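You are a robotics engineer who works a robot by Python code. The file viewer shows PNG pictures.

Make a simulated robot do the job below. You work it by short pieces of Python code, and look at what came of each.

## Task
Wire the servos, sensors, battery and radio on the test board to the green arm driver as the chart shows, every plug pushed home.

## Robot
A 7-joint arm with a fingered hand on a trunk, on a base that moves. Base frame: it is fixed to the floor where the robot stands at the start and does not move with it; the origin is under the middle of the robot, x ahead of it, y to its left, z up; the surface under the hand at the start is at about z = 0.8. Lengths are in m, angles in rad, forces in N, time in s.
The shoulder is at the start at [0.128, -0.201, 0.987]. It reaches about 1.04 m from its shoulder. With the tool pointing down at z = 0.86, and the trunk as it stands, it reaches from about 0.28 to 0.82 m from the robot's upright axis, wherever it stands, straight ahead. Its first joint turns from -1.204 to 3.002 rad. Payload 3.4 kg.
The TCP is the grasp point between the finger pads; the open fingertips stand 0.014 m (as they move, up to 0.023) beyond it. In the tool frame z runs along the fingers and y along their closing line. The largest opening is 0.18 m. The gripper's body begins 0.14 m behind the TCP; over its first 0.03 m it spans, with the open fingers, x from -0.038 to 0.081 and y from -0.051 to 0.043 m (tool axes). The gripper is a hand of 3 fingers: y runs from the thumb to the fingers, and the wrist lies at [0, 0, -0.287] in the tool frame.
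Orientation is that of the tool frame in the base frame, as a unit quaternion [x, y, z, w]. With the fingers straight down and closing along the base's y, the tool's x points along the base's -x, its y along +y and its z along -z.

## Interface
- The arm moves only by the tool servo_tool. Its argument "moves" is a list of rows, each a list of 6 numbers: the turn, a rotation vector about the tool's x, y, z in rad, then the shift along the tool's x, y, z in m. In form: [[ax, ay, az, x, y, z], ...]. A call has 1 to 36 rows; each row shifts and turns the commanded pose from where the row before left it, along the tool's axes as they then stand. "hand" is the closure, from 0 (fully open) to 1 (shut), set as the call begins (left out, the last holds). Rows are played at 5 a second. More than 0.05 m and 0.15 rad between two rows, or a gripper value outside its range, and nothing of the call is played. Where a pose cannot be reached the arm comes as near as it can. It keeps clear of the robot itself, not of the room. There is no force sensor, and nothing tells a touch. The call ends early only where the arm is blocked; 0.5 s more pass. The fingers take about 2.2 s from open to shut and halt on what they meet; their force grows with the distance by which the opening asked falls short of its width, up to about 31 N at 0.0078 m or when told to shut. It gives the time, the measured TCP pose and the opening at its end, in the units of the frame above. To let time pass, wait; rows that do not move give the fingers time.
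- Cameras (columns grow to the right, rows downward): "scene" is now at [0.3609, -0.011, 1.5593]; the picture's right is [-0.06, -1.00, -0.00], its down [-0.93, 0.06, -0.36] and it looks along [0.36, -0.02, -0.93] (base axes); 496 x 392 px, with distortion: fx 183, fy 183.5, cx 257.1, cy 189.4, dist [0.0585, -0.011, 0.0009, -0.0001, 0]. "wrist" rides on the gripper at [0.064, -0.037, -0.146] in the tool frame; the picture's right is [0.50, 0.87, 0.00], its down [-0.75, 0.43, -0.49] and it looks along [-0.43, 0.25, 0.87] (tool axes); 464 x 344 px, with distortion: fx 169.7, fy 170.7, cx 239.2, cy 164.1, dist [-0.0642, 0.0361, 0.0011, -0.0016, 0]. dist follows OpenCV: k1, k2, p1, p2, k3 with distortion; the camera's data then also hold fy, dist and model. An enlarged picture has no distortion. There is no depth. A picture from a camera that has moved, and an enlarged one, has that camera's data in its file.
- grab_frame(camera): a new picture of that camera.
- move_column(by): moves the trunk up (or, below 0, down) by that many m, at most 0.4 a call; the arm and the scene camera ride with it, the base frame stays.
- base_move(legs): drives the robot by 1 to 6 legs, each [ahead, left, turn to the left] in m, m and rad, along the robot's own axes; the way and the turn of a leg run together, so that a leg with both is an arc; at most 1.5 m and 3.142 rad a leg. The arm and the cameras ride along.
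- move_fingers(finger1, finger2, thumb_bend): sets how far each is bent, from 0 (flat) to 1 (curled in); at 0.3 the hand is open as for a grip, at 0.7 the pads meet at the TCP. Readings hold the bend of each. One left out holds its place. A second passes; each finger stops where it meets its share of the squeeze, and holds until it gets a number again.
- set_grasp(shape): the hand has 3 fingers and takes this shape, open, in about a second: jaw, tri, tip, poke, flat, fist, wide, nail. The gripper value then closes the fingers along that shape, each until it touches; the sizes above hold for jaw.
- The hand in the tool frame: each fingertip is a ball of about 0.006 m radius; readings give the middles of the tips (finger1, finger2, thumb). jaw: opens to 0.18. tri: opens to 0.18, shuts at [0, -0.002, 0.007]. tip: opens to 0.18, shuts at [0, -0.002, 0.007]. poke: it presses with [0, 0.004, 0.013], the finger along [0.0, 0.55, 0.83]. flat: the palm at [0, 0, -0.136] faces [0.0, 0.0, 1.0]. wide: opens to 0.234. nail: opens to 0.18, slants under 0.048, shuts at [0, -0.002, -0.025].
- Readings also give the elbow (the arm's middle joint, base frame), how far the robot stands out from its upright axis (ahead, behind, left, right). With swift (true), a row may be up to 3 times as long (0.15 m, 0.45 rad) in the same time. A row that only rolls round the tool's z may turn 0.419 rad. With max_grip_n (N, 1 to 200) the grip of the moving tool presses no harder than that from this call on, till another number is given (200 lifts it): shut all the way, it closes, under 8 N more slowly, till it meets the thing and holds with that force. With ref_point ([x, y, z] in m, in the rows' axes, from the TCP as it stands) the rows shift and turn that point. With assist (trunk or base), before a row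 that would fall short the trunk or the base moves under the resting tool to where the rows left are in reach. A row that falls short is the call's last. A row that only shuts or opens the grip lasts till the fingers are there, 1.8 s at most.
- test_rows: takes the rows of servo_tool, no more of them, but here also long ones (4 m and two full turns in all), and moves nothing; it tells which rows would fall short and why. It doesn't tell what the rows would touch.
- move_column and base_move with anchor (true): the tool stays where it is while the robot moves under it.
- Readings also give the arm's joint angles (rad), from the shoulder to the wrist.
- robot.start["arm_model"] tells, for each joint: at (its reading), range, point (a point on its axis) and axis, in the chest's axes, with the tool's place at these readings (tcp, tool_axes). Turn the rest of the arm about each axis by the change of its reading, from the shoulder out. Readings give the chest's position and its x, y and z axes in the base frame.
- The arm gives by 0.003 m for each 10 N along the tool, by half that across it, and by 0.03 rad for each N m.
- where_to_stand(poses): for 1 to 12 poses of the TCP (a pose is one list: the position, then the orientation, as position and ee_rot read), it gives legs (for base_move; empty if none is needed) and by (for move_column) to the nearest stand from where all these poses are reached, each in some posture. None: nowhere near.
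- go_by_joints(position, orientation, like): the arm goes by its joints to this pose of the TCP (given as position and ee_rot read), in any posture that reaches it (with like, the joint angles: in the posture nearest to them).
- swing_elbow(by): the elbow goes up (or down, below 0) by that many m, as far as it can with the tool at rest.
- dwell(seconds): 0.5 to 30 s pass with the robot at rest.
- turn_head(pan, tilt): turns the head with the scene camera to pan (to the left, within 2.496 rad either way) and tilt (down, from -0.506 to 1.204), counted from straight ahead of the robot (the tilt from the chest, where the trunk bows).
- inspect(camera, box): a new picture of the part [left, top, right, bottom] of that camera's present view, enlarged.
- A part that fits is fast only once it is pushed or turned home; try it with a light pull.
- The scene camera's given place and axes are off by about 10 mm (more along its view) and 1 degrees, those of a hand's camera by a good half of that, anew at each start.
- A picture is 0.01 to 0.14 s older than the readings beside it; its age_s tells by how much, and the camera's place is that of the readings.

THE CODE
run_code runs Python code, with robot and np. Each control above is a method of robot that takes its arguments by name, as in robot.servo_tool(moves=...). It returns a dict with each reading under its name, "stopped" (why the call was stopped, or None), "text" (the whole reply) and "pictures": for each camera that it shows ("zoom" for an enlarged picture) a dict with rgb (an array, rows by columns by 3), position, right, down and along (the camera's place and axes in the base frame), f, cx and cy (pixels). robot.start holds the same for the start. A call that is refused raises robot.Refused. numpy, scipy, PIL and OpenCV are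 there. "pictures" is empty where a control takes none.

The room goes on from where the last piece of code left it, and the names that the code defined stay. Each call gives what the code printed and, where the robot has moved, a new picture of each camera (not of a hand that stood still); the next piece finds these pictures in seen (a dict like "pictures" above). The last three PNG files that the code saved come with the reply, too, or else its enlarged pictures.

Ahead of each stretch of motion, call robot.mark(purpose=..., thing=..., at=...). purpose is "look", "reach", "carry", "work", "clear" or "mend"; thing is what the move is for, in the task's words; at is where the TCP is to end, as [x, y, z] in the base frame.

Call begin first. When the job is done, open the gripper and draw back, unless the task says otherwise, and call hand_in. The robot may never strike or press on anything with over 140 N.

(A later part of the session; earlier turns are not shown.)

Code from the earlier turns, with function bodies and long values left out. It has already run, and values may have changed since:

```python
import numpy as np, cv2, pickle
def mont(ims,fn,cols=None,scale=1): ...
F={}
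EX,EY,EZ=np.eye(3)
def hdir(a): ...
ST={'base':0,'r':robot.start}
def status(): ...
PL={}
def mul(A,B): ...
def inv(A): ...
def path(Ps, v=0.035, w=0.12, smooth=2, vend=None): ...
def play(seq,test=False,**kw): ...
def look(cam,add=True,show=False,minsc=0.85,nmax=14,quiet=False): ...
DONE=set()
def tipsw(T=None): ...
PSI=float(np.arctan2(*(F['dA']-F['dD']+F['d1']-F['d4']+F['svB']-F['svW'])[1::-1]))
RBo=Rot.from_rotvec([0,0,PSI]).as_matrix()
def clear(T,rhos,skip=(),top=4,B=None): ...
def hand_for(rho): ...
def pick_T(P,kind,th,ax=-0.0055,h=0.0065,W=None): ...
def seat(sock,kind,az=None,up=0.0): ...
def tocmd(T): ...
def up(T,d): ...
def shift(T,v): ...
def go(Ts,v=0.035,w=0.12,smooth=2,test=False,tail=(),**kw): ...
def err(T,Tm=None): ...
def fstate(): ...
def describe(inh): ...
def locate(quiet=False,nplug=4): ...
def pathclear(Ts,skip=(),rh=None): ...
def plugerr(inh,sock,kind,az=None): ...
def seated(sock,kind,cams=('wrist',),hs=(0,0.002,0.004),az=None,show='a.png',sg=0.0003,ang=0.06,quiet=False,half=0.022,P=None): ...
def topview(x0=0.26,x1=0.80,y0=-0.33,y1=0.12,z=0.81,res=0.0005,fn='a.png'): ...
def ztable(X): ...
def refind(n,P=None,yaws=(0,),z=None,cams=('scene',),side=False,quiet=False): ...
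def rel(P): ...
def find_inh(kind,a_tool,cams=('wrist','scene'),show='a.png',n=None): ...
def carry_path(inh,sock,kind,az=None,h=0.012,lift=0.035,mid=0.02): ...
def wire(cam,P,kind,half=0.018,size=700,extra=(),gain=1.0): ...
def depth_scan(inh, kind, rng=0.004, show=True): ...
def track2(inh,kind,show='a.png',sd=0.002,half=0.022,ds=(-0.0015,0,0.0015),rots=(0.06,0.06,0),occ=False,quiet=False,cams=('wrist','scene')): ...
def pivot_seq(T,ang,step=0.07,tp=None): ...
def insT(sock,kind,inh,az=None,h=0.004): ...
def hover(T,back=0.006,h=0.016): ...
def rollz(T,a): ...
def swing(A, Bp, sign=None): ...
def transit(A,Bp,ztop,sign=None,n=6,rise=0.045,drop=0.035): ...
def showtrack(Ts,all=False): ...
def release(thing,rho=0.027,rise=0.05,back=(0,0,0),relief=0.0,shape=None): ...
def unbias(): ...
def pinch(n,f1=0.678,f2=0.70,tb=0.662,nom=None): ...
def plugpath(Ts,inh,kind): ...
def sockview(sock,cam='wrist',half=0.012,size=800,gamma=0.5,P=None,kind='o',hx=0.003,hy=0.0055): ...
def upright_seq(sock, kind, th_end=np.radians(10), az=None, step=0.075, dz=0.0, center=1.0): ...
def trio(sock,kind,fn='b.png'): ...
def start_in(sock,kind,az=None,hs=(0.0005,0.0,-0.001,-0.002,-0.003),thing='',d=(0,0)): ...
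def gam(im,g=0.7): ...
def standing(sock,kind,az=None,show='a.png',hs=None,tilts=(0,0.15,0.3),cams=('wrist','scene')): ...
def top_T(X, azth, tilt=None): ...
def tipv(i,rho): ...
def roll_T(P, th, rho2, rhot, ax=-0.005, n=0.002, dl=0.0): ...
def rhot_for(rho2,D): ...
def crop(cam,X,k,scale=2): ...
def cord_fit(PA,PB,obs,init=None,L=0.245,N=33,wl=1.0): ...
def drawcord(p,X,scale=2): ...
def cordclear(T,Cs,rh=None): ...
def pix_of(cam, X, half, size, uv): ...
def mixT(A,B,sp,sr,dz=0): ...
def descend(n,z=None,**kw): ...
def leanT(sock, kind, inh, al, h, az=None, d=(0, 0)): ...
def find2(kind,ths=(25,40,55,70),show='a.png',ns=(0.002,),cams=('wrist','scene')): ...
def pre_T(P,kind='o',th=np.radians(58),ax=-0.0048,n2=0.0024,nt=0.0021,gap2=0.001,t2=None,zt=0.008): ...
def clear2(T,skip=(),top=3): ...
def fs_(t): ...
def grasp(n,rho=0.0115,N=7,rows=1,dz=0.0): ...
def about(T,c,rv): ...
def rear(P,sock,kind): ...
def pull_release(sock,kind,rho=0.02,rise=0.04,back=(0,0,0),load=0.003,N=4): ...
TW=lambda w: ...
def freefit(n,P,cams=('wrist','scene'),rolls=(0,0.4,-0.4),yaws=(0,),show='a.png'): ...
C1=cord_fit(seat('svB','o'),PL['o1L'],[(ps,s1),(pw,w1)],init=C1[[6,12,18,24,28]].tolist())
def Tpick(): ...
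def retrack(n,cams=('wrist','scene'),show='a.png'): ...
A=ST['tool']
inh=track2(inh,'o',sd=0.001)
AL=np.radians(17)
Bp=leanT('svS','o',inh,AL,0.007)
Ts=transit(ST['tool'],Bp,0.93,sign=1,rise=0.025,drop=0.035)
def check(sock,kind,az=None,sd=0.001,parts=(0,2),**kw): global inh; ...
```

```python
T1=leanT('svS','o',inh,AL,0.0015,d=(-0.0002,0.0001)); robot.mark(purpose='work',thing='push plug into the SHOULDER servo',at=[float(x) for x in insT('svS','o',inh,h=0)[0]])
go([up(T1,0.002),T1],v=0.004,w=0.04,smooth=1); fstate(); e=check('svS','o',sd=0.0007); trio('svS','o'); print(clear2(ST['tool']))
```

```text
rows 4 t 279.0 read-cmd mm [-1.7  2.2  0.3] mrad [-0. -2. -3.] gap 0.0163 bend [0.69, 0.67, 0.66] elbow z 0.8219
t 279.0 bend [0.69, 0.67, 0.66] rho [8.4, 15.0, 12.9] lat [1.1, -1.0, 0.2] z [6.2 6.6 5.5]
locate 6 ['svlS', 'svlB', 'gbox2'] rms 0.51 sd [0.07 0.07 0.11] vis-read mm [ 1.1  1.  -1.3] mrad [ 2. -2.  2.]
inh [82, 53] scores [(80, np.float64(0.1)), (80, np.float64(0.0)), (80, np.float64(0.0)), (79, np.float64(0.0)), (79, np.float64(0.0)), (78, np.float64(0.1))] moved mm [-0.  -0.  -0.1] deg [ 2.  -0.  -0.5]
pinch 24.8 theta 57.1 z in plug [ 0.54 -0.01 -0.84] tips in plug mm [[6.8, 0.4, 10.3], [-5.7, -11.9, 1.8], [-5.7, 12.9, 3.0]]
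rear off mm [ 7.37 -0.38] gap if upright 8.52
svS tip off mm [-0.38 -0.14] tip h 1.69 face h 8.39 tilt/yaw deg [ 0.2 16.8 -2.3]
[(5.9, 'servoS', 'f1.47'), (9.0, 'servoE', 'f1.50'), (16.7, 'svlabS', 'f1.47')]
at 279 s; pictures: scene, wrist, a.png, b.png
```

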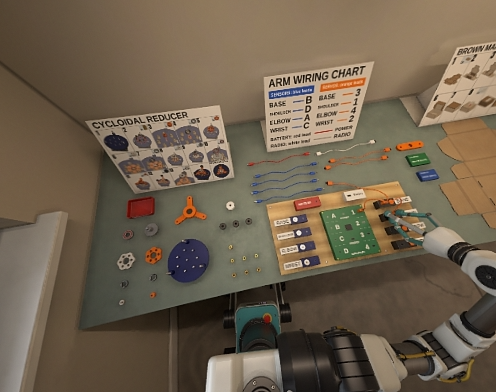

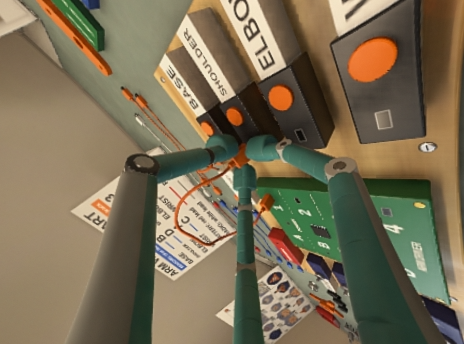

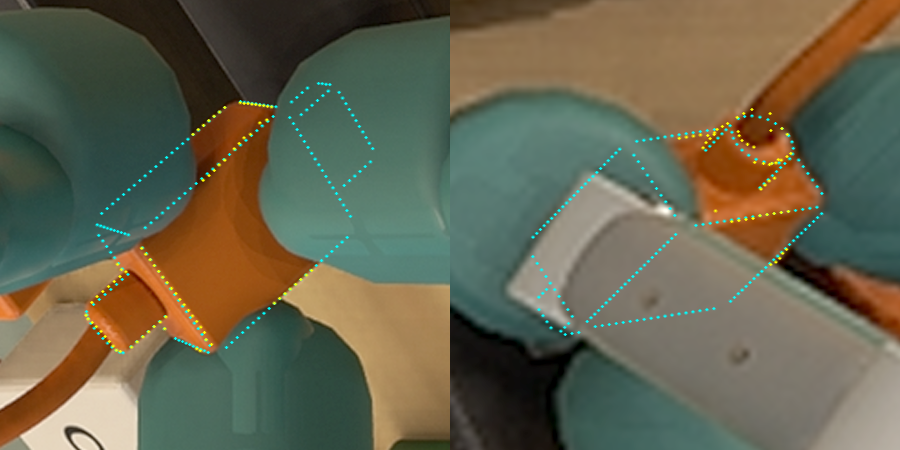

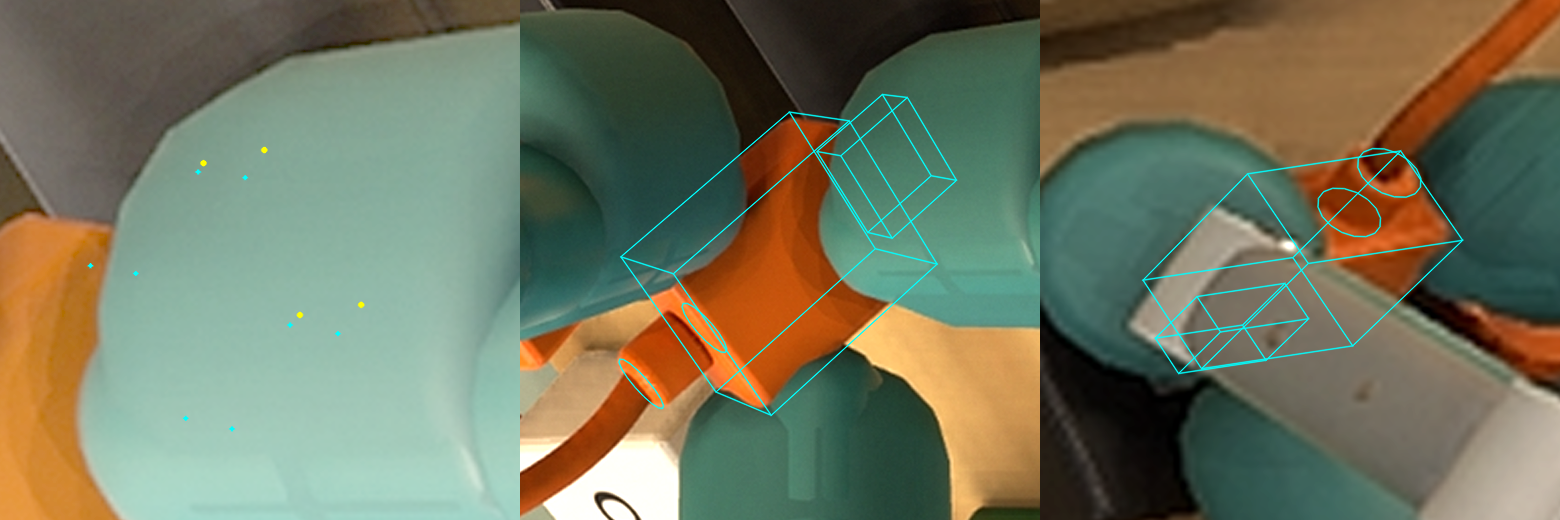

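```python
def pinchpt(T=None): tp=tipsw(T); return (tp[1]+tp[2])/2
def arc(T,sock,al0,al1,h0,h1,n,az=None,dth=0.0):
    # the pinch point swings about the socket from lean al0 to al1; the hand keeps its bearing (or gets steeper by dth)
    u=hdir(PSI if az is None else az); c=pinchpt(T); r=np.linalg.norm(c-F[sock]-EZ*h0); out=[]
    for k in np.arange(1,n+1)/n:
        al=al0+(al1-al0)*k; d=r*(u*(np.sin(al)-np.sin(al0))+EZ*(np.cos(al)-np.cos(al0)))+EZ*(h1-h0)*k
        out.append(shift(about(T,c,np.cross(EZ,u)*dth*k),d))
    return out
seq=[leanT('svS','o',inh,AL,h,d=(x,0.0001)) for h,x in ((0.001,-0.0004),(0.0,-0.0004),(-0.001,-0.0001),(-0.0019,0.0))]
seq+=arc(seq[-1],'svS',AL,np.radians(7),-0.0019,-0.0025,4)
play([tocmd(T) for T in seq]); fstate(); e=check('svS','o',sd=0.001,rots=(0.06,0.12,0)); trio('svS','o'); print(clear2(ST['tool']))
```

```text
rows 8 t 280.9 read-cmd mm [-0.   4.   0.3] mrad [-2. -7. -1.] gap 0.0152 bend [0.71, 0.67, 0.66] elbow z 0.8179
t 280.9 bend [0.71, 0.67, 0.66] rho [3.5, 15.0, 12.9] lat [-0.2, -1.0, 0.2] z [4.3 6.6 5.5]
locate 10 [] rms 0.57 sd [0.09 0.07 0.15] vis-read mm [-0.1 -0.2 -0.5] mrad [ 2. -3.  3.]
inh [64, 54] scores [(75, np.float64(1.2)), (66, np.float64(0.9)), (65, np.float64(0.2)), (64, np.float64(0.2)), (62, np.float64(1.4)), (54, np.float64(0.5))] moved mm [-0.7  0.5 -1.8] deg [-5.5 12.3 -0.1]
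pinch 24.8 theta 44.8 z in plug [ 0.71  0.07 -0.7 ] tips in plug mm [[-0.1, 0.1, 11.4], [-5.5, -12.7, 1.3], [-6.1, 11.9, 4.8]]
rear off mm [4.32 0.05] gap if upright 5.86
svS tip off mm [2.26 0.31] tip h -1.42 face h 5.56 tilt/yaw deg [0.8 4.4 5.6]
[(7.3, 'servoS', 'f1.47'), (9.7, 'servoE', 'f1.50'), (15.4, 'svlabS', 'th.0')]
at 281 s; pictures: scene, wrist, a.png, b.png
```

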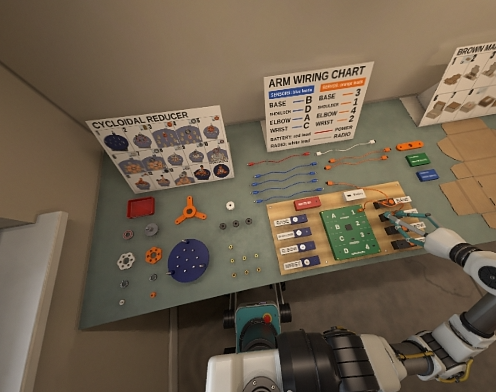

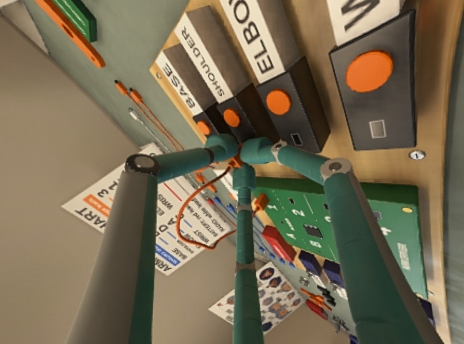

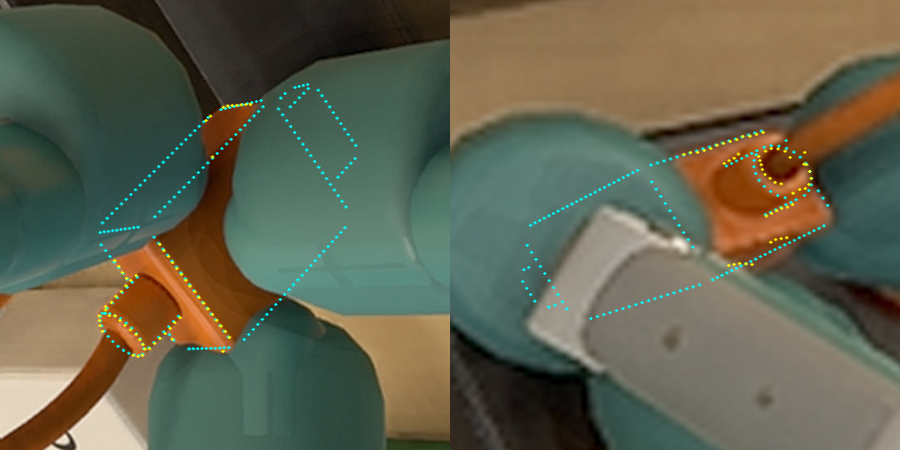

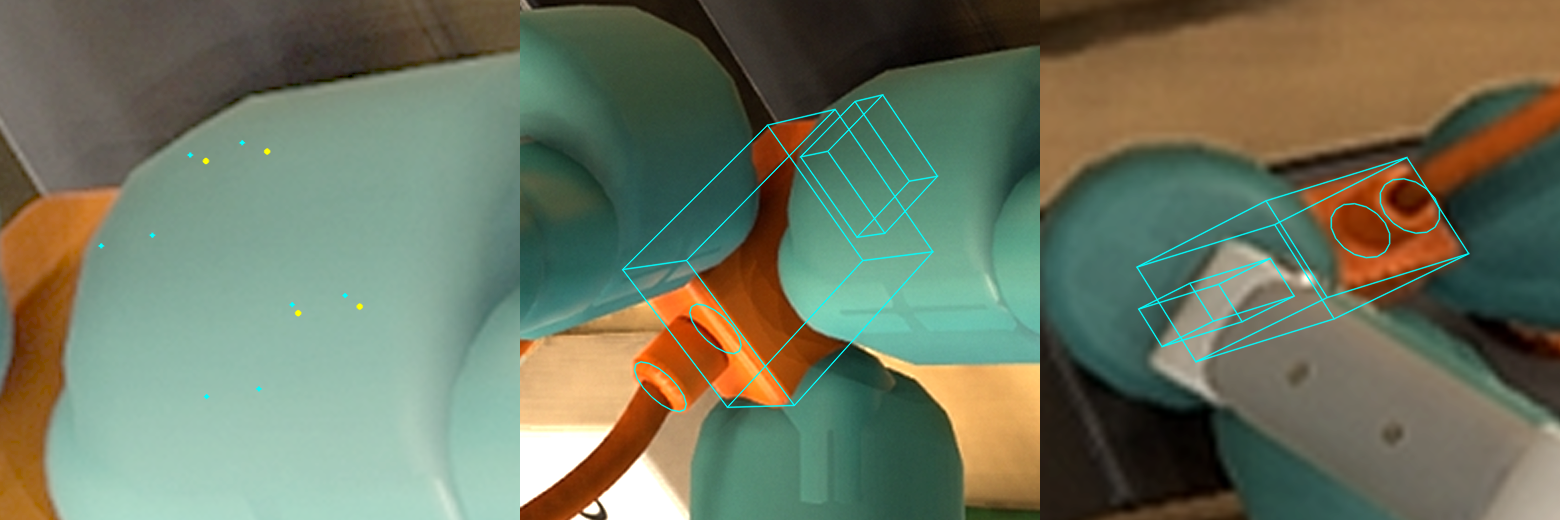

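```python
A=ST['tool']; seq=arc(A,'svS',np.radians(8.5),np.radians(0.5),-0.0012,-0.0016,5,dth=np.radians(11))
seq=[about(T,pinchpt(T),EZ*np.radians(-2.5)*(i+1)/5) for i,T in enumerate(seq)]; print(np.degrees(np.arccos(-seq[-1][1][2,2])))
play([tocmd(T) for T in seq]); fstate(); T=seq[-1]
play([tocmd(up(T,z)) for z in (0,0,-0.0008,-0.0016,-0.0024)],max_grip_n=13); fstate()
def depth(sock,kind,az=None,hs=(0,0.002,0.004,0.006),sg=0.0006,ang=0.1,cams=('wrist','scene')):
    global inh
    locate(); look('scene',add=False,quiet=True); Ps,h=seated(sock,kind,cams=cams,hs=hs,az=az,sg=sg,ang=ang,show=None); e=rear(Ps,sock,kind); inh=mul(inv(ST['tool']),Ps); describe(inh); print(clear2(ST['tool']))
    mont(ST['ims']+[wire('wrist',Ps,kind,0.02,450,gain=1.6),wire('scene',Ps,kind,0.02,450,gain=1.2)],'a.png'); return Ps,h,e
Ps,h,e=depth('svS','o')
```

```text
29.353209364738216
rows 5 t 282.5 read-cmd mm [-1.2  3.1  0.5] mrad [2. 2. 4.] gap 0.0153 bend [0.72, 0.67, 0.66] elbow z 0.8785
t 282.5 bend [0.72, 0.67, 0.66] rho [1.8, 15.0, 12.9] lat [0.5, -1.0, 0.2] z [3.4 6.6 5.5]
Traceback (most recent call last):
  File "code243", line 4, in <module>
    play([tocmd(up(T,z)) for z in (0,0,-0.0008,-0.0016,-0.0024)],max_grip_n=13); fstate()
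    ~~~~^^^^^^^^^^^^^^^^^^^^^^^^^^^^^^^^^^^^^^^^^^^^^^^^^^^^^^^^^^^^^^^^^^^^^^^
Refused: row 1 steps farther than a row can; nothing moved
at 283 s; pictures: scene, wrist
```

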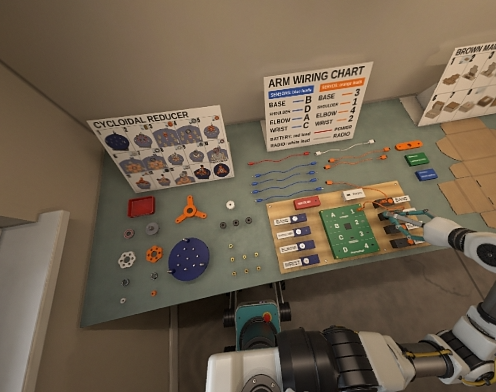

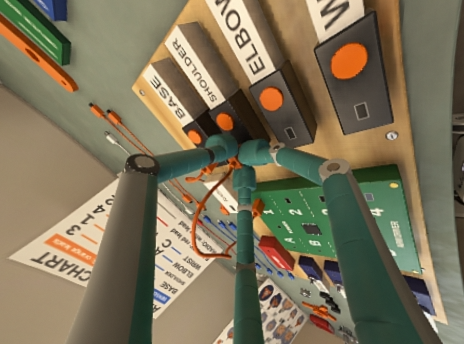

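```python
def run(seq,**kw):
    r=play([tocmd(T) for T in seq],**kw); ST['tool']=seq[-1]; return r
def depth(sock,kind,az=None,hs=(0,0.002,0.004,0.006),sg=0.0006,ang=0.1,cams=('wrist','scene')):
    global inh
    locate(); look('scene',add=False,quiet=True); Ps,h=seated(sock,kind,cams=cams,hs=hs,az=az,sg=sg,ang=ang,show=None); e=rear(Ps,sock,kind); inh=mul(inv(ST['tool']),Ps); describe(inh); print(clear2(ST['tool']))
    mont(ST['ims']+[wire('wrist',Ps,kind,0.02,450,gain=1.6),wire('scene',Ps,kind,0.02,450,gain=1.2)],'a.png'); return Ps,h,e
Ps,h,e=depth('svS','o',hs=(0.004,0.005,0.006,0.007),sg=0.002,ang=0.2)
```

```text
locate 11 [] rms 0.58 sd [0.09 0.07 0.14] vis-read mm [ 0.5 -0.  -1.4] mrad [ 1. -2. -0.]
svS seated: face h mm 5.89 off [-0.96 -0.28] tilt/yaw [1.1 1.4 3.1] [62, 19] scores [(47, np.float64(5.9)), (47, np.float64(5.6)), (46, np.float64(5.9)), (44, np.float64(5.4))]
rear off mm [-0.3  -0.77] gap if upright 5.9
theta 30.4 z in plug [ 0.86  0.05 -0.5 ] tips in plug mm [[-2.7, -0.6, 10.9], [-4.1, -12.7, 0.8], [-5.0, 11.9, 4.1]]
[(13.0, 'servoS', 'f1.0'), (14.1, 'servoE', 'f1.47'), (14.3, 'svlabS', 'th.0')]
at 283 s; pictures: a.png
```

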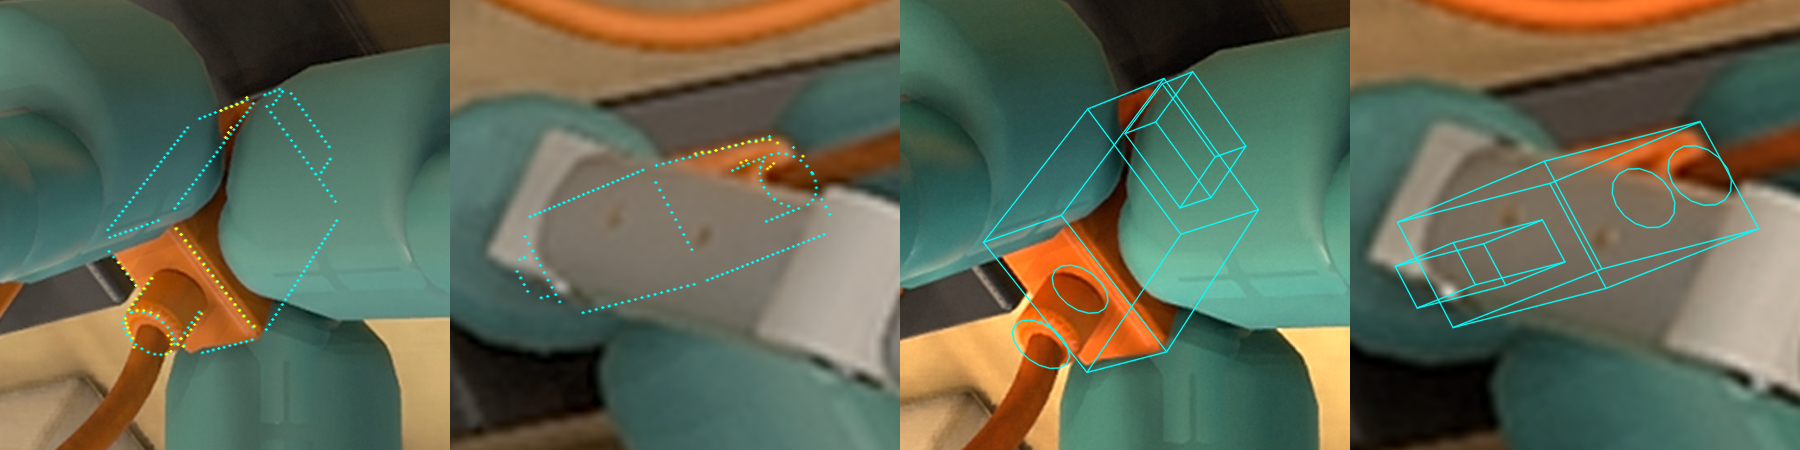

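```python
A=ST['tool']; d=RBo@np.array([0.0005,0.0007,0])
run([shift(A,d*k-EZ*z) for k,z in ((0.5,0),(1,0.0002),(1,0.0012),(1,0.0024),(1,0.0036),(1,0.0048))],max_grip_n=13); fstate()
Ps,h,e=depth('svS','o',hs=(0.001,0.002,0.004,0.006))
```

```text
rows 6 t 284.3 read-cmd mm [-0.9  2.7  3.1] mrad [-0. -3.  3.] gap 0.0154 bend [0.73, 0.67, 0.66] elbow z 0.8757
t 284.3 bend [0.73, 0.67, 0.66] rho [0.4, 15.0, 12.3] lat [0.0, -1.0, -0.0] z [2.3 6.6 6.1]
locate 13 [] rms 0.77 sd [0.08 0.06 0.12] vis-read mm [ 0.6  0.1 -1.4] mrad [ 1. -0.  1.]
svS seated: face h mm 4.47 off [ 0.32 -0.13] tilt/yaw [0.9 1.1 2.1] [54, 30] scores [(46, np.float64(4.5)), (44, np.float64(4.6)), (37, np.float64(3.7)), (29, np.float64(0.2))]
rear off mm [ 0.78 -0.49] gap if upright 4.48
theta 30.2 z in plug [ 0.86  0.04 -0.5 ] tips in plug mm [[-3.7, 0.1, 10.5], [-3.5, -12.7, 1.2], [-3.7, 11.3, 3.8]]
[(11.8, 'servoS', 'f1.47'), (12.2, 'servoS', 'th.0'), (12.3, 'svlabS', 'th.0')]
at 284 s; pictures: scene, wrist, a.png
```

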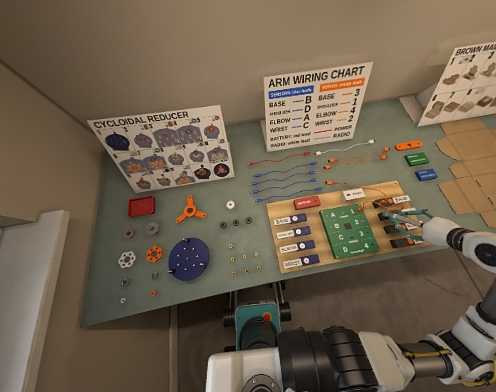

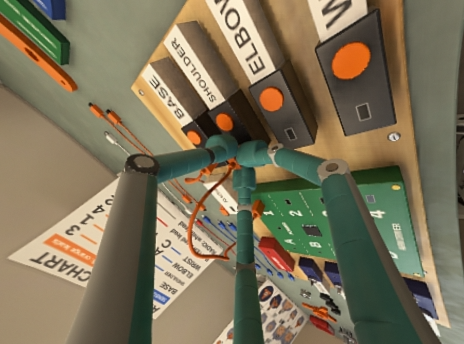

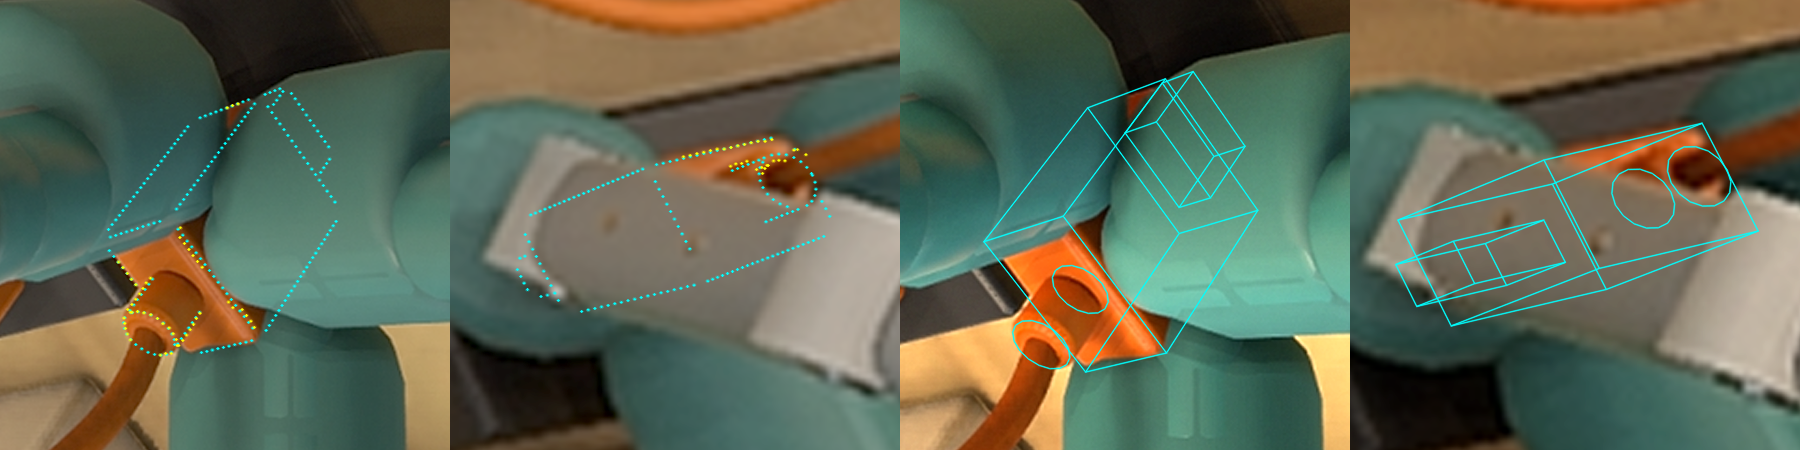

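```python
A=ST['tool']; d=RBo@np.array([-0.0003,0.0004,0])
run([shift(A,d-EZ*z) for z in (0.0013,0.0026,0.0039,0.0052,0.0063,0.007)]); fstate()
Ps,h,e=depth('svS','o',hs=(0,0.001,0.002,0.004))
```

```text
rows 6 t 285.9 read-cmd mm [-1.4  3.6  4.9] mrad [-1. -6. -1.] gap 0.0149 bend [0.73, 0.67, 0.66] elbow z 0.8714
t 285.9 bend [0.73, 0.67, 0.66] rho [-2.1, 15.0, 12.3] lat [-0.7, -1.0, -0.0] z [1.7 6.6 6.1]
locate 6 ['svlE', 'svlS', 'svlB', 'radT', 'gbox2'] rms 0.54 sd [0.07 0.07 0.1 ] vis-read mm [ 0.7 -0.  -1.1] mrad [ 0. -0.  5.]
svS seated: face h mm -0.13 off [-0.01  0.45] tilt/yaw [-1.   0.5  2.5] [52, 28] scores [(48, np.float64(-0.1)), (48, np.float64(-0.2)), (47, np.float64(-0.1)), (40, np.float64(2.2))]
rear off mm [0.14 0.81] gap if upright -0.11
theta 29.6 z in plug [ 0.87  0.02 -0.49] tips in plug mm [[-5.2, 0.8, 8.8], [-3.6, -12.9, 1.2], [-3.1, 11.1, 4.0]]
[(7.3, 'servoS', 'th.0'), (7.8, 'servoS', 'f2.0'), (8.2, 'servoS', 'f1.47')]
at 286 s; pictures: scene, wrist, a.png
```

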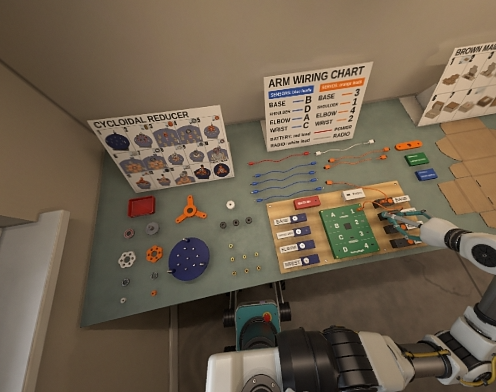

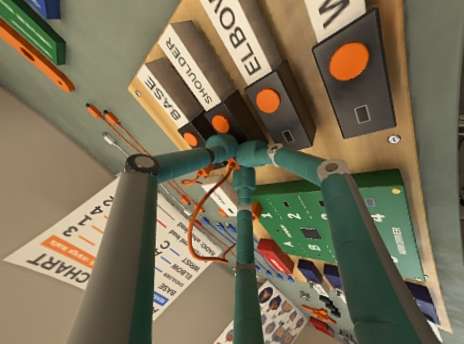

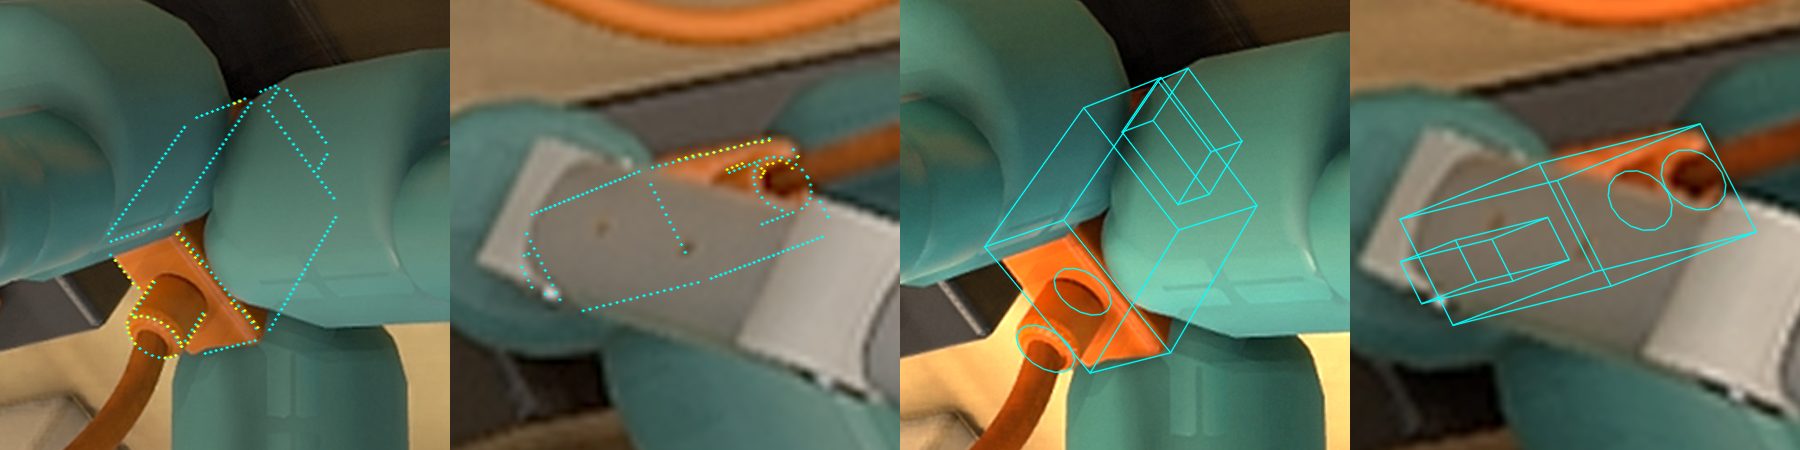

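```python
def pull_release(sock,kind,rho=0.0195,rise=0.04,back=(0,0,0),load=0.003,N=4,extra=0.0,az=None):
    if extra: play([up(ST['cmd'],-extra)]); load+=extra
    A=ST['tool']; C=ST['cmd']; robot.mark(purpose='work',thing='light pull on the plug in '+sock,at=[float(x) for x in A[0]+EZ*0.002])
    play([up(C,load*0.6),up(C,load),up(C,load+0.001),up(C,load+0.002)],max_grip_n=N); fstate(); ST['tool']=up(A,0.002)
    release('plug in '+sock,rho=rho,rise=rise,back=back); DONE.add(sock); locate(); look('scene',add=False,quiet=True)
    seated(sock,kind,cams=('wrist',),hs=(0,0.001,0.003),az=az,show=None)
    Ps,h=seated(sock,kind,cams=('wrist','scene'),hs=(0,0.001,0.003),az=az,show=None); mont(ST['ims']+[wire('wrist',seat(sock,kind,az),kind,0.022,450,gain=1.5)],'a.png'); return Ps,h
Ps,h=pull_release('svS','o',rho=0.021,rise=0.045,load=0.0042,extra=0.001)
im=topview(0.26,0.82,-0.36,0.10,0.805,0.0006,'c.png')
```

```text
rows 1 t 286.3 read-cmd mm [-1.8  3.4  5.5] mrad [-2. -6.  5.] gap 0.0148 bend [0.73, 0.67, 0.66] elbow z 0.8714
rows 4 t 287.6 read-cmd mm [-1.7  2.7  0.9] mrad [-2. -2.  0.] gap 0.0146 bend [0.7, 0.66, 0.66] elbow z 0.8756
t 287.6 bend [0.7, 0.66, 0.66] rho [8.1, 13.3, 13.5] lat [-0.4, -1.0, 0.1] z [6.4 6.8 6.9]
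rows 6 t 290.2 read-cmd mm [-0.5  3.6  1.3] mrad [ 1. -1.  3.] gap 0.0311 bend [0.64, 0.63, 0.63] elbow z 0.9032
locate 11 [] rms 0.64 sd [0.15 0.07 0.2 ] vis-read mm [-0.3  0.5 -1.5] mrad [ 0. -2. -0.]
svS seated: face h mm 1.21 off [-0.3  -0.02] tilt/yaw [ 1.  -2.3  0.1] [154] scores [(103, np.float64(1.2)), (101, np.float64(1.2)), (100, np.float64(0.1))]
svS seated: face h mm -0.21 off [0.43 0.34] tilt/yaw [ 0.4 -1.5  0.7] [153, 93] scores [(177, np.float64(-0.2)), (177, np.float64(-0.2)), (175, np.float64(-0.1))]
at 290 s; pictures: scene, wrist, a.png, c.png
```

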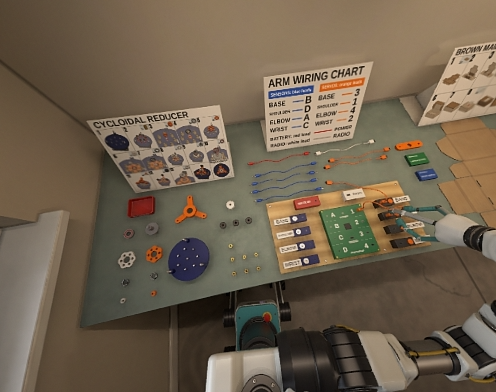

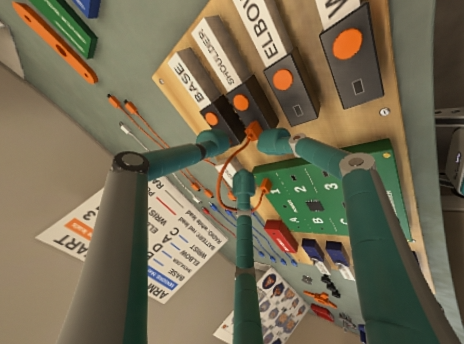

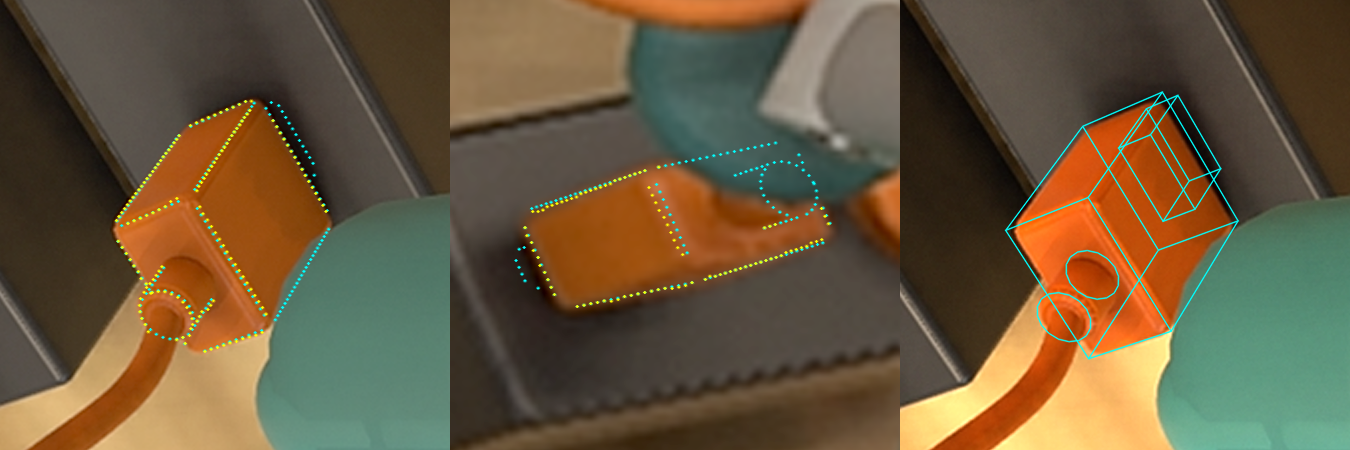

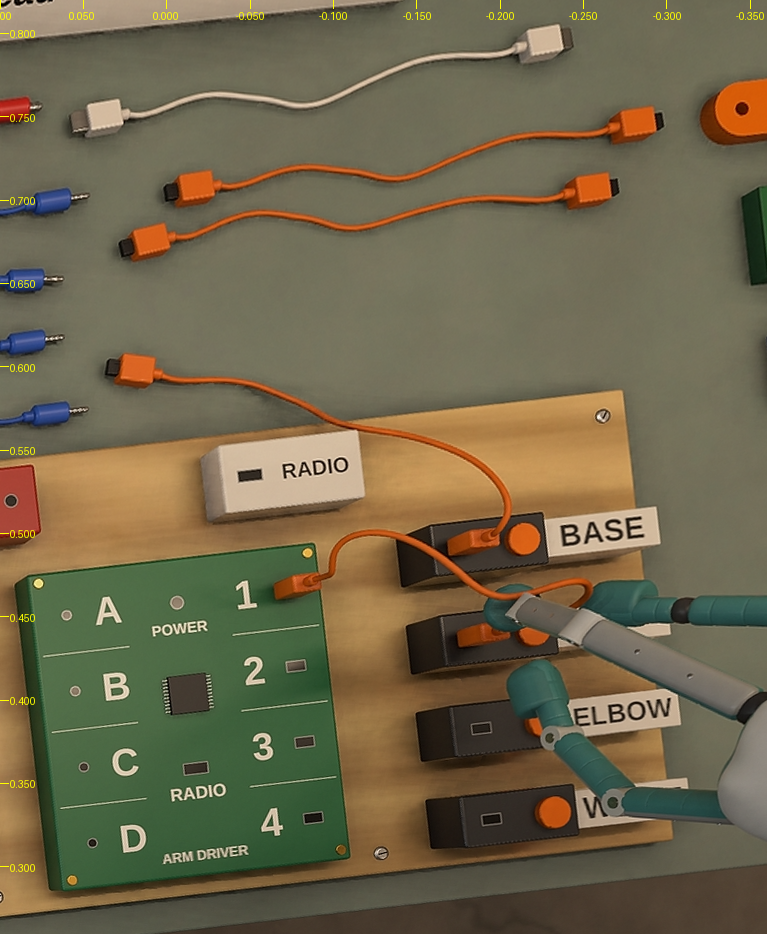

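```python
X=np.array([0.45,-0.11,0.90]); ps,i1=crop('scene',X,6,2); pw,i2=crop('wrist',np.array([0.46,-0.11,0.89]),2,2); mont([i1,i2],'b.png'); print(tipsw().round(3)); status()
```

```text
[[ 0.404 -0.156  0.889]
 [ 0.431 -0.136  0.904]
 [ 0.434 -0.174  0.904]]
t 290.2 pos [0.4196, -0.1561, 0.9064] gap 0.0311 bend [0.64, 0.63, 0.63] q [-0.113, 1.25, 1.292, 1.881, -1.623, 1.887, 1.009] elbow [0.0346, -0.1989, 0.9032] base [-0.0602, 0.3809, 0.004] chest [0.0519, 0.3724, 0.9952]
at 290 s; pictures: b.png
```

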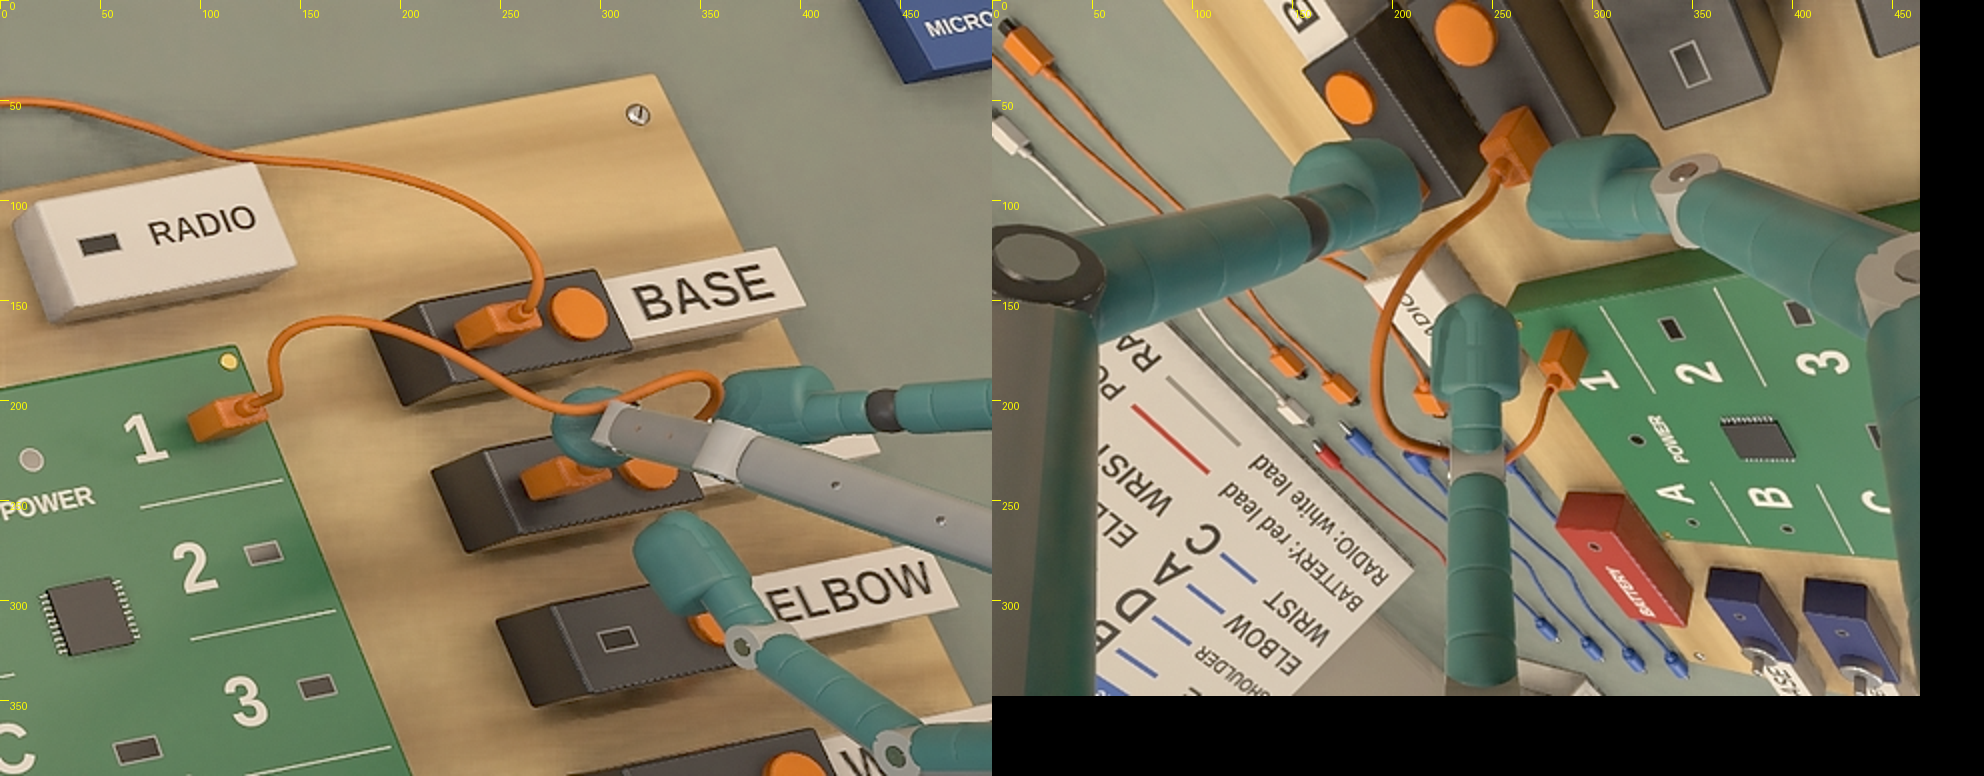

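```python
s2=[(132,200),(137,190),(137,175),(148,164),(170,160),(200,166),(230,180),(255,194),(280,204),(300,204),(325,193),(345,187),(358,192),(356,205)]
w2=[(250,97),(235,110),(215,130),(200,152),(192,180),(196,208),(207,222),(226,227),(260,228),(274,213),(280,198)]
CO={}; CO['o2']=cord_fit(seat('d1','o'),seat('svS','o'),[(ps,s2),(pw,w2)],init=[[0.475,-0.055,0.89],[0.465,-0.09,0.92],[0.45,-0.13,0.935],[0.455,-0.16,0.92],[0.44,-0.157,0.89]])
print(CO['o2'][::2].round(3).tolist()); mont([drawcord(ps,CO['o2']),drawcord(pw,CO['o2'])],'a.png',2,0.7)
refind('o1L',cams=('scene',)); P=PL['o1L']
for th in (43,48,52,56,60):
    T=pick_T(P,'o',np.radians(th),ax=-0.005,h=0.0068); print(th,clear(T,[0.0185]*3,skip=('o1L',),top=3),cordclear(T,[C1[:26]],[0.0185]*3),cordclear(T,[CO['o2']],[0.0185]*3))
```

```text
[[0.46, -0.055, 0.86], [0.46, -0.053, 0.876], [0.468, -0.049, 0.888], [0.475, -0.056, 0.899], [0.471, -0.068, 0.908], [0.462, -0.08, 0.914], [0.451, -0.09, 0.918], [0.44, -0.099, 0.923], [0.436, -0.111, 0.931], [0.439, -0.124, 0.939], [0.44, -0.139, 0.939], [0.438, -0.151, 0.93], [0.435, -0.157, 0.917], [0.444, -0.153, 0.906], [0.447, -0.148, 0.892], [0.438, -0.151, 0.88], [0.431, -0.155, 0.868]]
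o1L [0.5977 0.0195 0.8049] 1.434 [188] 165 0.56
43 [(-7.0, 'radio', 'th.23'), (-0.8, 'table', 'f2.47'), (1.1, 'board', 'th.50')] (np.float64(33.4), 'palm', np.float64(10.0)) (np.float64(32.3), 'cam', np.float64(8.25))
48 [(-3.6, 'radio', 'th.21'), (-0.2, 'table', 'f2.0'), (1.9, 'board', 'th.50')] (np.float64(40.7), 'f2.14', np.float64(24.75)) (np.float64(39.8), 'cam', np.float64(7.75))
52 [(-0.6, 'radio', 'th.20'), (-0.1, 'table', 'f2.0'), (2.8, 'board', 'th.50')] (np.float64(42.7), 'f2.14', np.float64(24.75)) (np.float64(46.8), 'cam', np.float64(7.5))
56 [(0.0, 'table', 'f2.0'), (2.0, 'radio', 'th.20'), (3.7, 'board', 'th.50')] (np.float64(44.7), 'f2.13', np.float64(24.75)) (np.float64(54.4), 'cam', np.float64(7.25))
60 [(0.1, 'table', 'f2.0'), (4.3, 'radio', 'th.19'), (4.7, 'board', 'th.50')] (np.float64(45.7), 'f2.50', np.float64(24.75)) (np.float64(58.7), 'th.34', np.float64(5.25))
at 290 s; pictures: a.png
```

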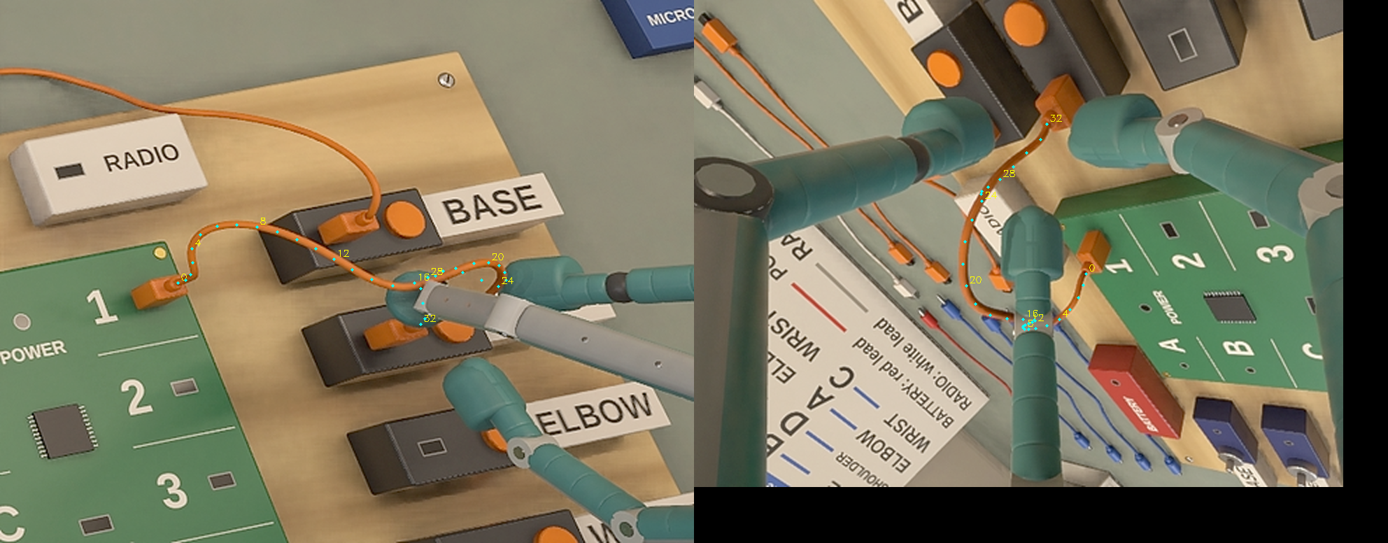

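```python
def cordmin(Ts,Cs,rh=None): return min((round(float(c[0]),1),c[1],i) for i,T in enumerate(path([ST['tool']]+list(Ts),0.012,0.12)) for c in [cordclear(T,Cs,rh)])
TH=np.radians(54); Tg=pick_T(PL['o1L'],'o',TH,ax=-0.0055,h=0.0068); H=hover(Tg,0.002,0.011); A=ST['tool']
A1=shift(A,RBo@[-0.028,0,0.015]); A2=shift(A,RBo@[-0.032,0.005,0.06])
f,an,ro=swing(A,H); print(np.degrees([an,ro]))
Ts=[A1,(A2[0],f(0.05)),(np.array([0.42,-0.11,0.985]),f(0.25)),(np.array([0.49,-0.05,0.975]),f(0.5)),(np.array([0.565,-0.005,0.925]),f(0.78)),(H[0]+[0,-0.003,0.04],f(0.98)),H]
print(pathclear(Ts),cordmin(Ts,[CO['o2']]),cordmin(Ts,[C1[:26]])); showtrack(Ts); print(go(Ts,v=0.035,w=0.13,test=True),len(path([A]+Ts,0.035,0.13)))
```

```text
[ 39.5241 110.7358]
(((6.1, 'radio', 'th.16'), 45), 46) (6.4, 'f2.50', 0) (45.9, 'f2.50', 38)
[-0.46  1.99  0.57  1.31 -0.58  1.34  2.59] 0.0 elbow [ 0.215 -0.168  1.084] wrist [ 0.574 -0.153  1.06 ]
max ik err mm 0.0
every row is in reach 20
at 290 s; pictures: scene, wrist
```

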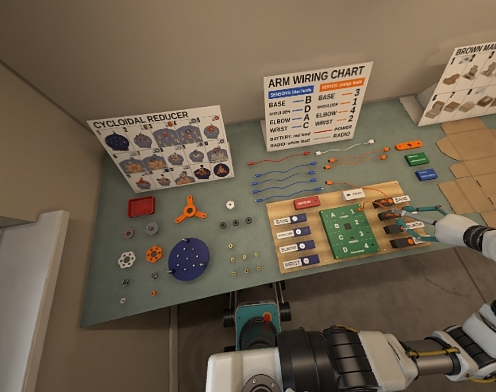

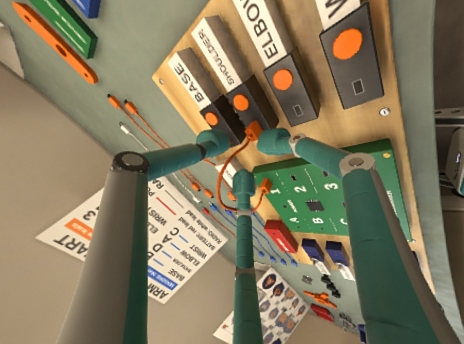

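```python
robot.mark(purpose='reach',thing='orange lead of the BASE servo: plug for driver socket 3',at=[float(x) for x in Tg[0]])
seq=path([ST['tool']]+Ts,0.035,0.13); run(seq[:10],hand=hand_for(0.0182),max_grip_n=7); status()
if ST['r']['elbow'][2]>0.97:
    run(seq[10:]); locate(); look('scene',add=False,quiet=True); err(H); fstate(); retrack('o1L')
```

```text
rows 10 t 292.7 read-cmd mm [-0.3  2.9  1.3] mrad [-5.  4. -2.] gap 0.0253 bend [0.65, 0.64, 0.64] elbow z 1.0256
t 292.7 pos [0.4869, -0.0553, 0.9751] gap 0.0253 bend [0.65, 0.64, 0.64] q [-0.293, 1.651, 1.26, 1.587, -1.199, 1.794, 2.079] elbow [0.1203, -0.2025, 1.0256] base [-0.0602, 0.3809, 0.004] chest [0.0552, 0.3731, 0.9901]
rows 10 t 295.3 read-cmd mm [-0.6  2.4  0.6] mrad [ 2. -5.  1.] gap 0.0253 bend [0.65, 0.64, 0.64] elbow z 1.044
locate 0 ['radT', 'ch4', 'ch5', 'o1L', 'b1R', 'b2R'] rms 0.68 sd [0.23 0.53 0.42] vis-read mm [-0.2  1.4 -0.7] mrad [-1.  2. -0.]
tool-aim mm [ 0.06 -0.31  0.16] mrad [ 3. -1.  0.]
t 295.3 bend [0.65, 0.64, 0.64] rho [18.1, 19.4, 18.6] lat [1.2, -0.7, 0.2] z [6.9 6.7 7.2]
o1L moved [ 0.2 -0.  -0.2] yaw 1.434 pitch -0.3 roll -1.2 [164, 126] 196
tips in plug mm [[12.8, -1.7, 28.4], [-9.2, -17.3, 12.1], [-8.9, 16.1, 12.3]]
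at 295 s; pictures: scene, wrist, a.png
```

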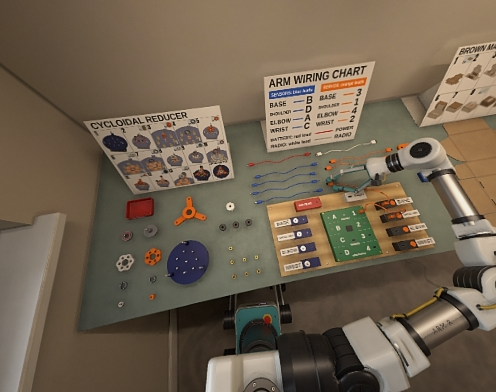

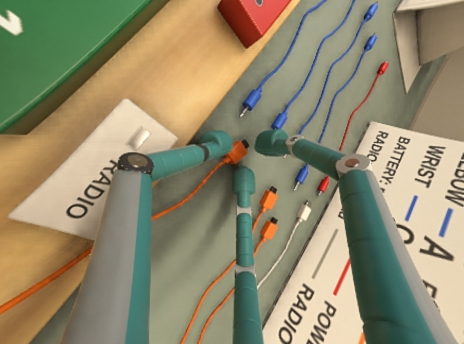

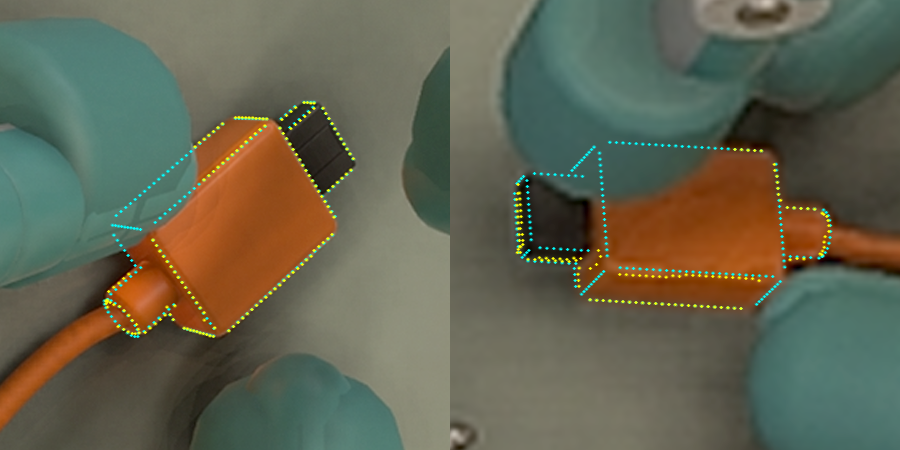

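```python
def lower(n,Tg,cams=('wrist','scene')):
    go([hover(Tg,0.0005,0.005),Tg],v=0.006,w=0.06,smooth=1); locate(); look('scene',add=False,quiet=True); err(Tg); fstate(); retrack(n,cams); P=PL[n]
    q=(tipsw()-P[0])@P[1]*1e3; print('tips over table',((tipsw()[:,2]-ztable(P[0]))*1e3).round(1)); return q
def lift(kind,dz=0.03,d=(0,0,0),parts=(0,2)):
    global inh
    go([shift(up(ST['tool'],dz),d)],v=0.009,w=0.06); fstate(); locate(); look('scene',add=False,quiet=True); ST['parts']=parts
    inh=track2(inh,kind,sd=0.001); tp=tipsw(); print('pinch',round(np.linalg.norm(tp[1]-tp[2])*1e3,1),end=' '); describe(inh)
Tg=pick_T(PL['o1L'],'o',TH,ax=-0.0052,h=0.0062); q=lower('o1L',Tg)
if q[1:,2].max()<3.2 and -8.2<q[1:,0].min() and abs(q[1,1]+q[2,1])<2.5:
    inh=grasp('o1L',dz=-0.0004)
    if 22<np.linalg.norm(tipsw()[1]-tipsw()[2])*1e3<26.5:
        robot.mark(purpose='carry',thing='orange lead of the BASE servo: plug for driver socket 3',at=[float(x) for x in insT('d3','o',inh)[0]]); lift('o')
```

```text
rows 4 t 296.3 read-cmd mm [-0.3  1.7  2. ] mrad [-1. -4. -0.] gap 0.0253 bend [0.65, 0.64, 0.64] elbow z 1.0455
locate 0 ['radT', 'ch4', 'o1L', 'b1R', 'b2R'] rms 0.57 sd [0.23 0.54 0.39] vis-read mm [0.  2.3 0.3] mrad [-2.  0.  1.]
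tool-aim mm [0.44 0.22 2.41] mrad [-4. -0.  0.]
t 296.3 bend [0.65, 0.64, 0.64] rho [18.1, 19.4, 17.6] lat [1.2, -0.7, 0.6] z [6.9 6.7 6.9]
o1L moved [-0.1 -0.   0.2] yaw 1.428 pitch -0.3 roll -0.6 [184, 99] 192
tips in plug mm [[15.8, -1.8, 18.7], [-6.2, -17.7, 2.7], [-5.6, 15.0, 3.3]]
tips over table [23.6  7.9  8.2]
at 296 s; pictures: scene, wrist, a.png
```

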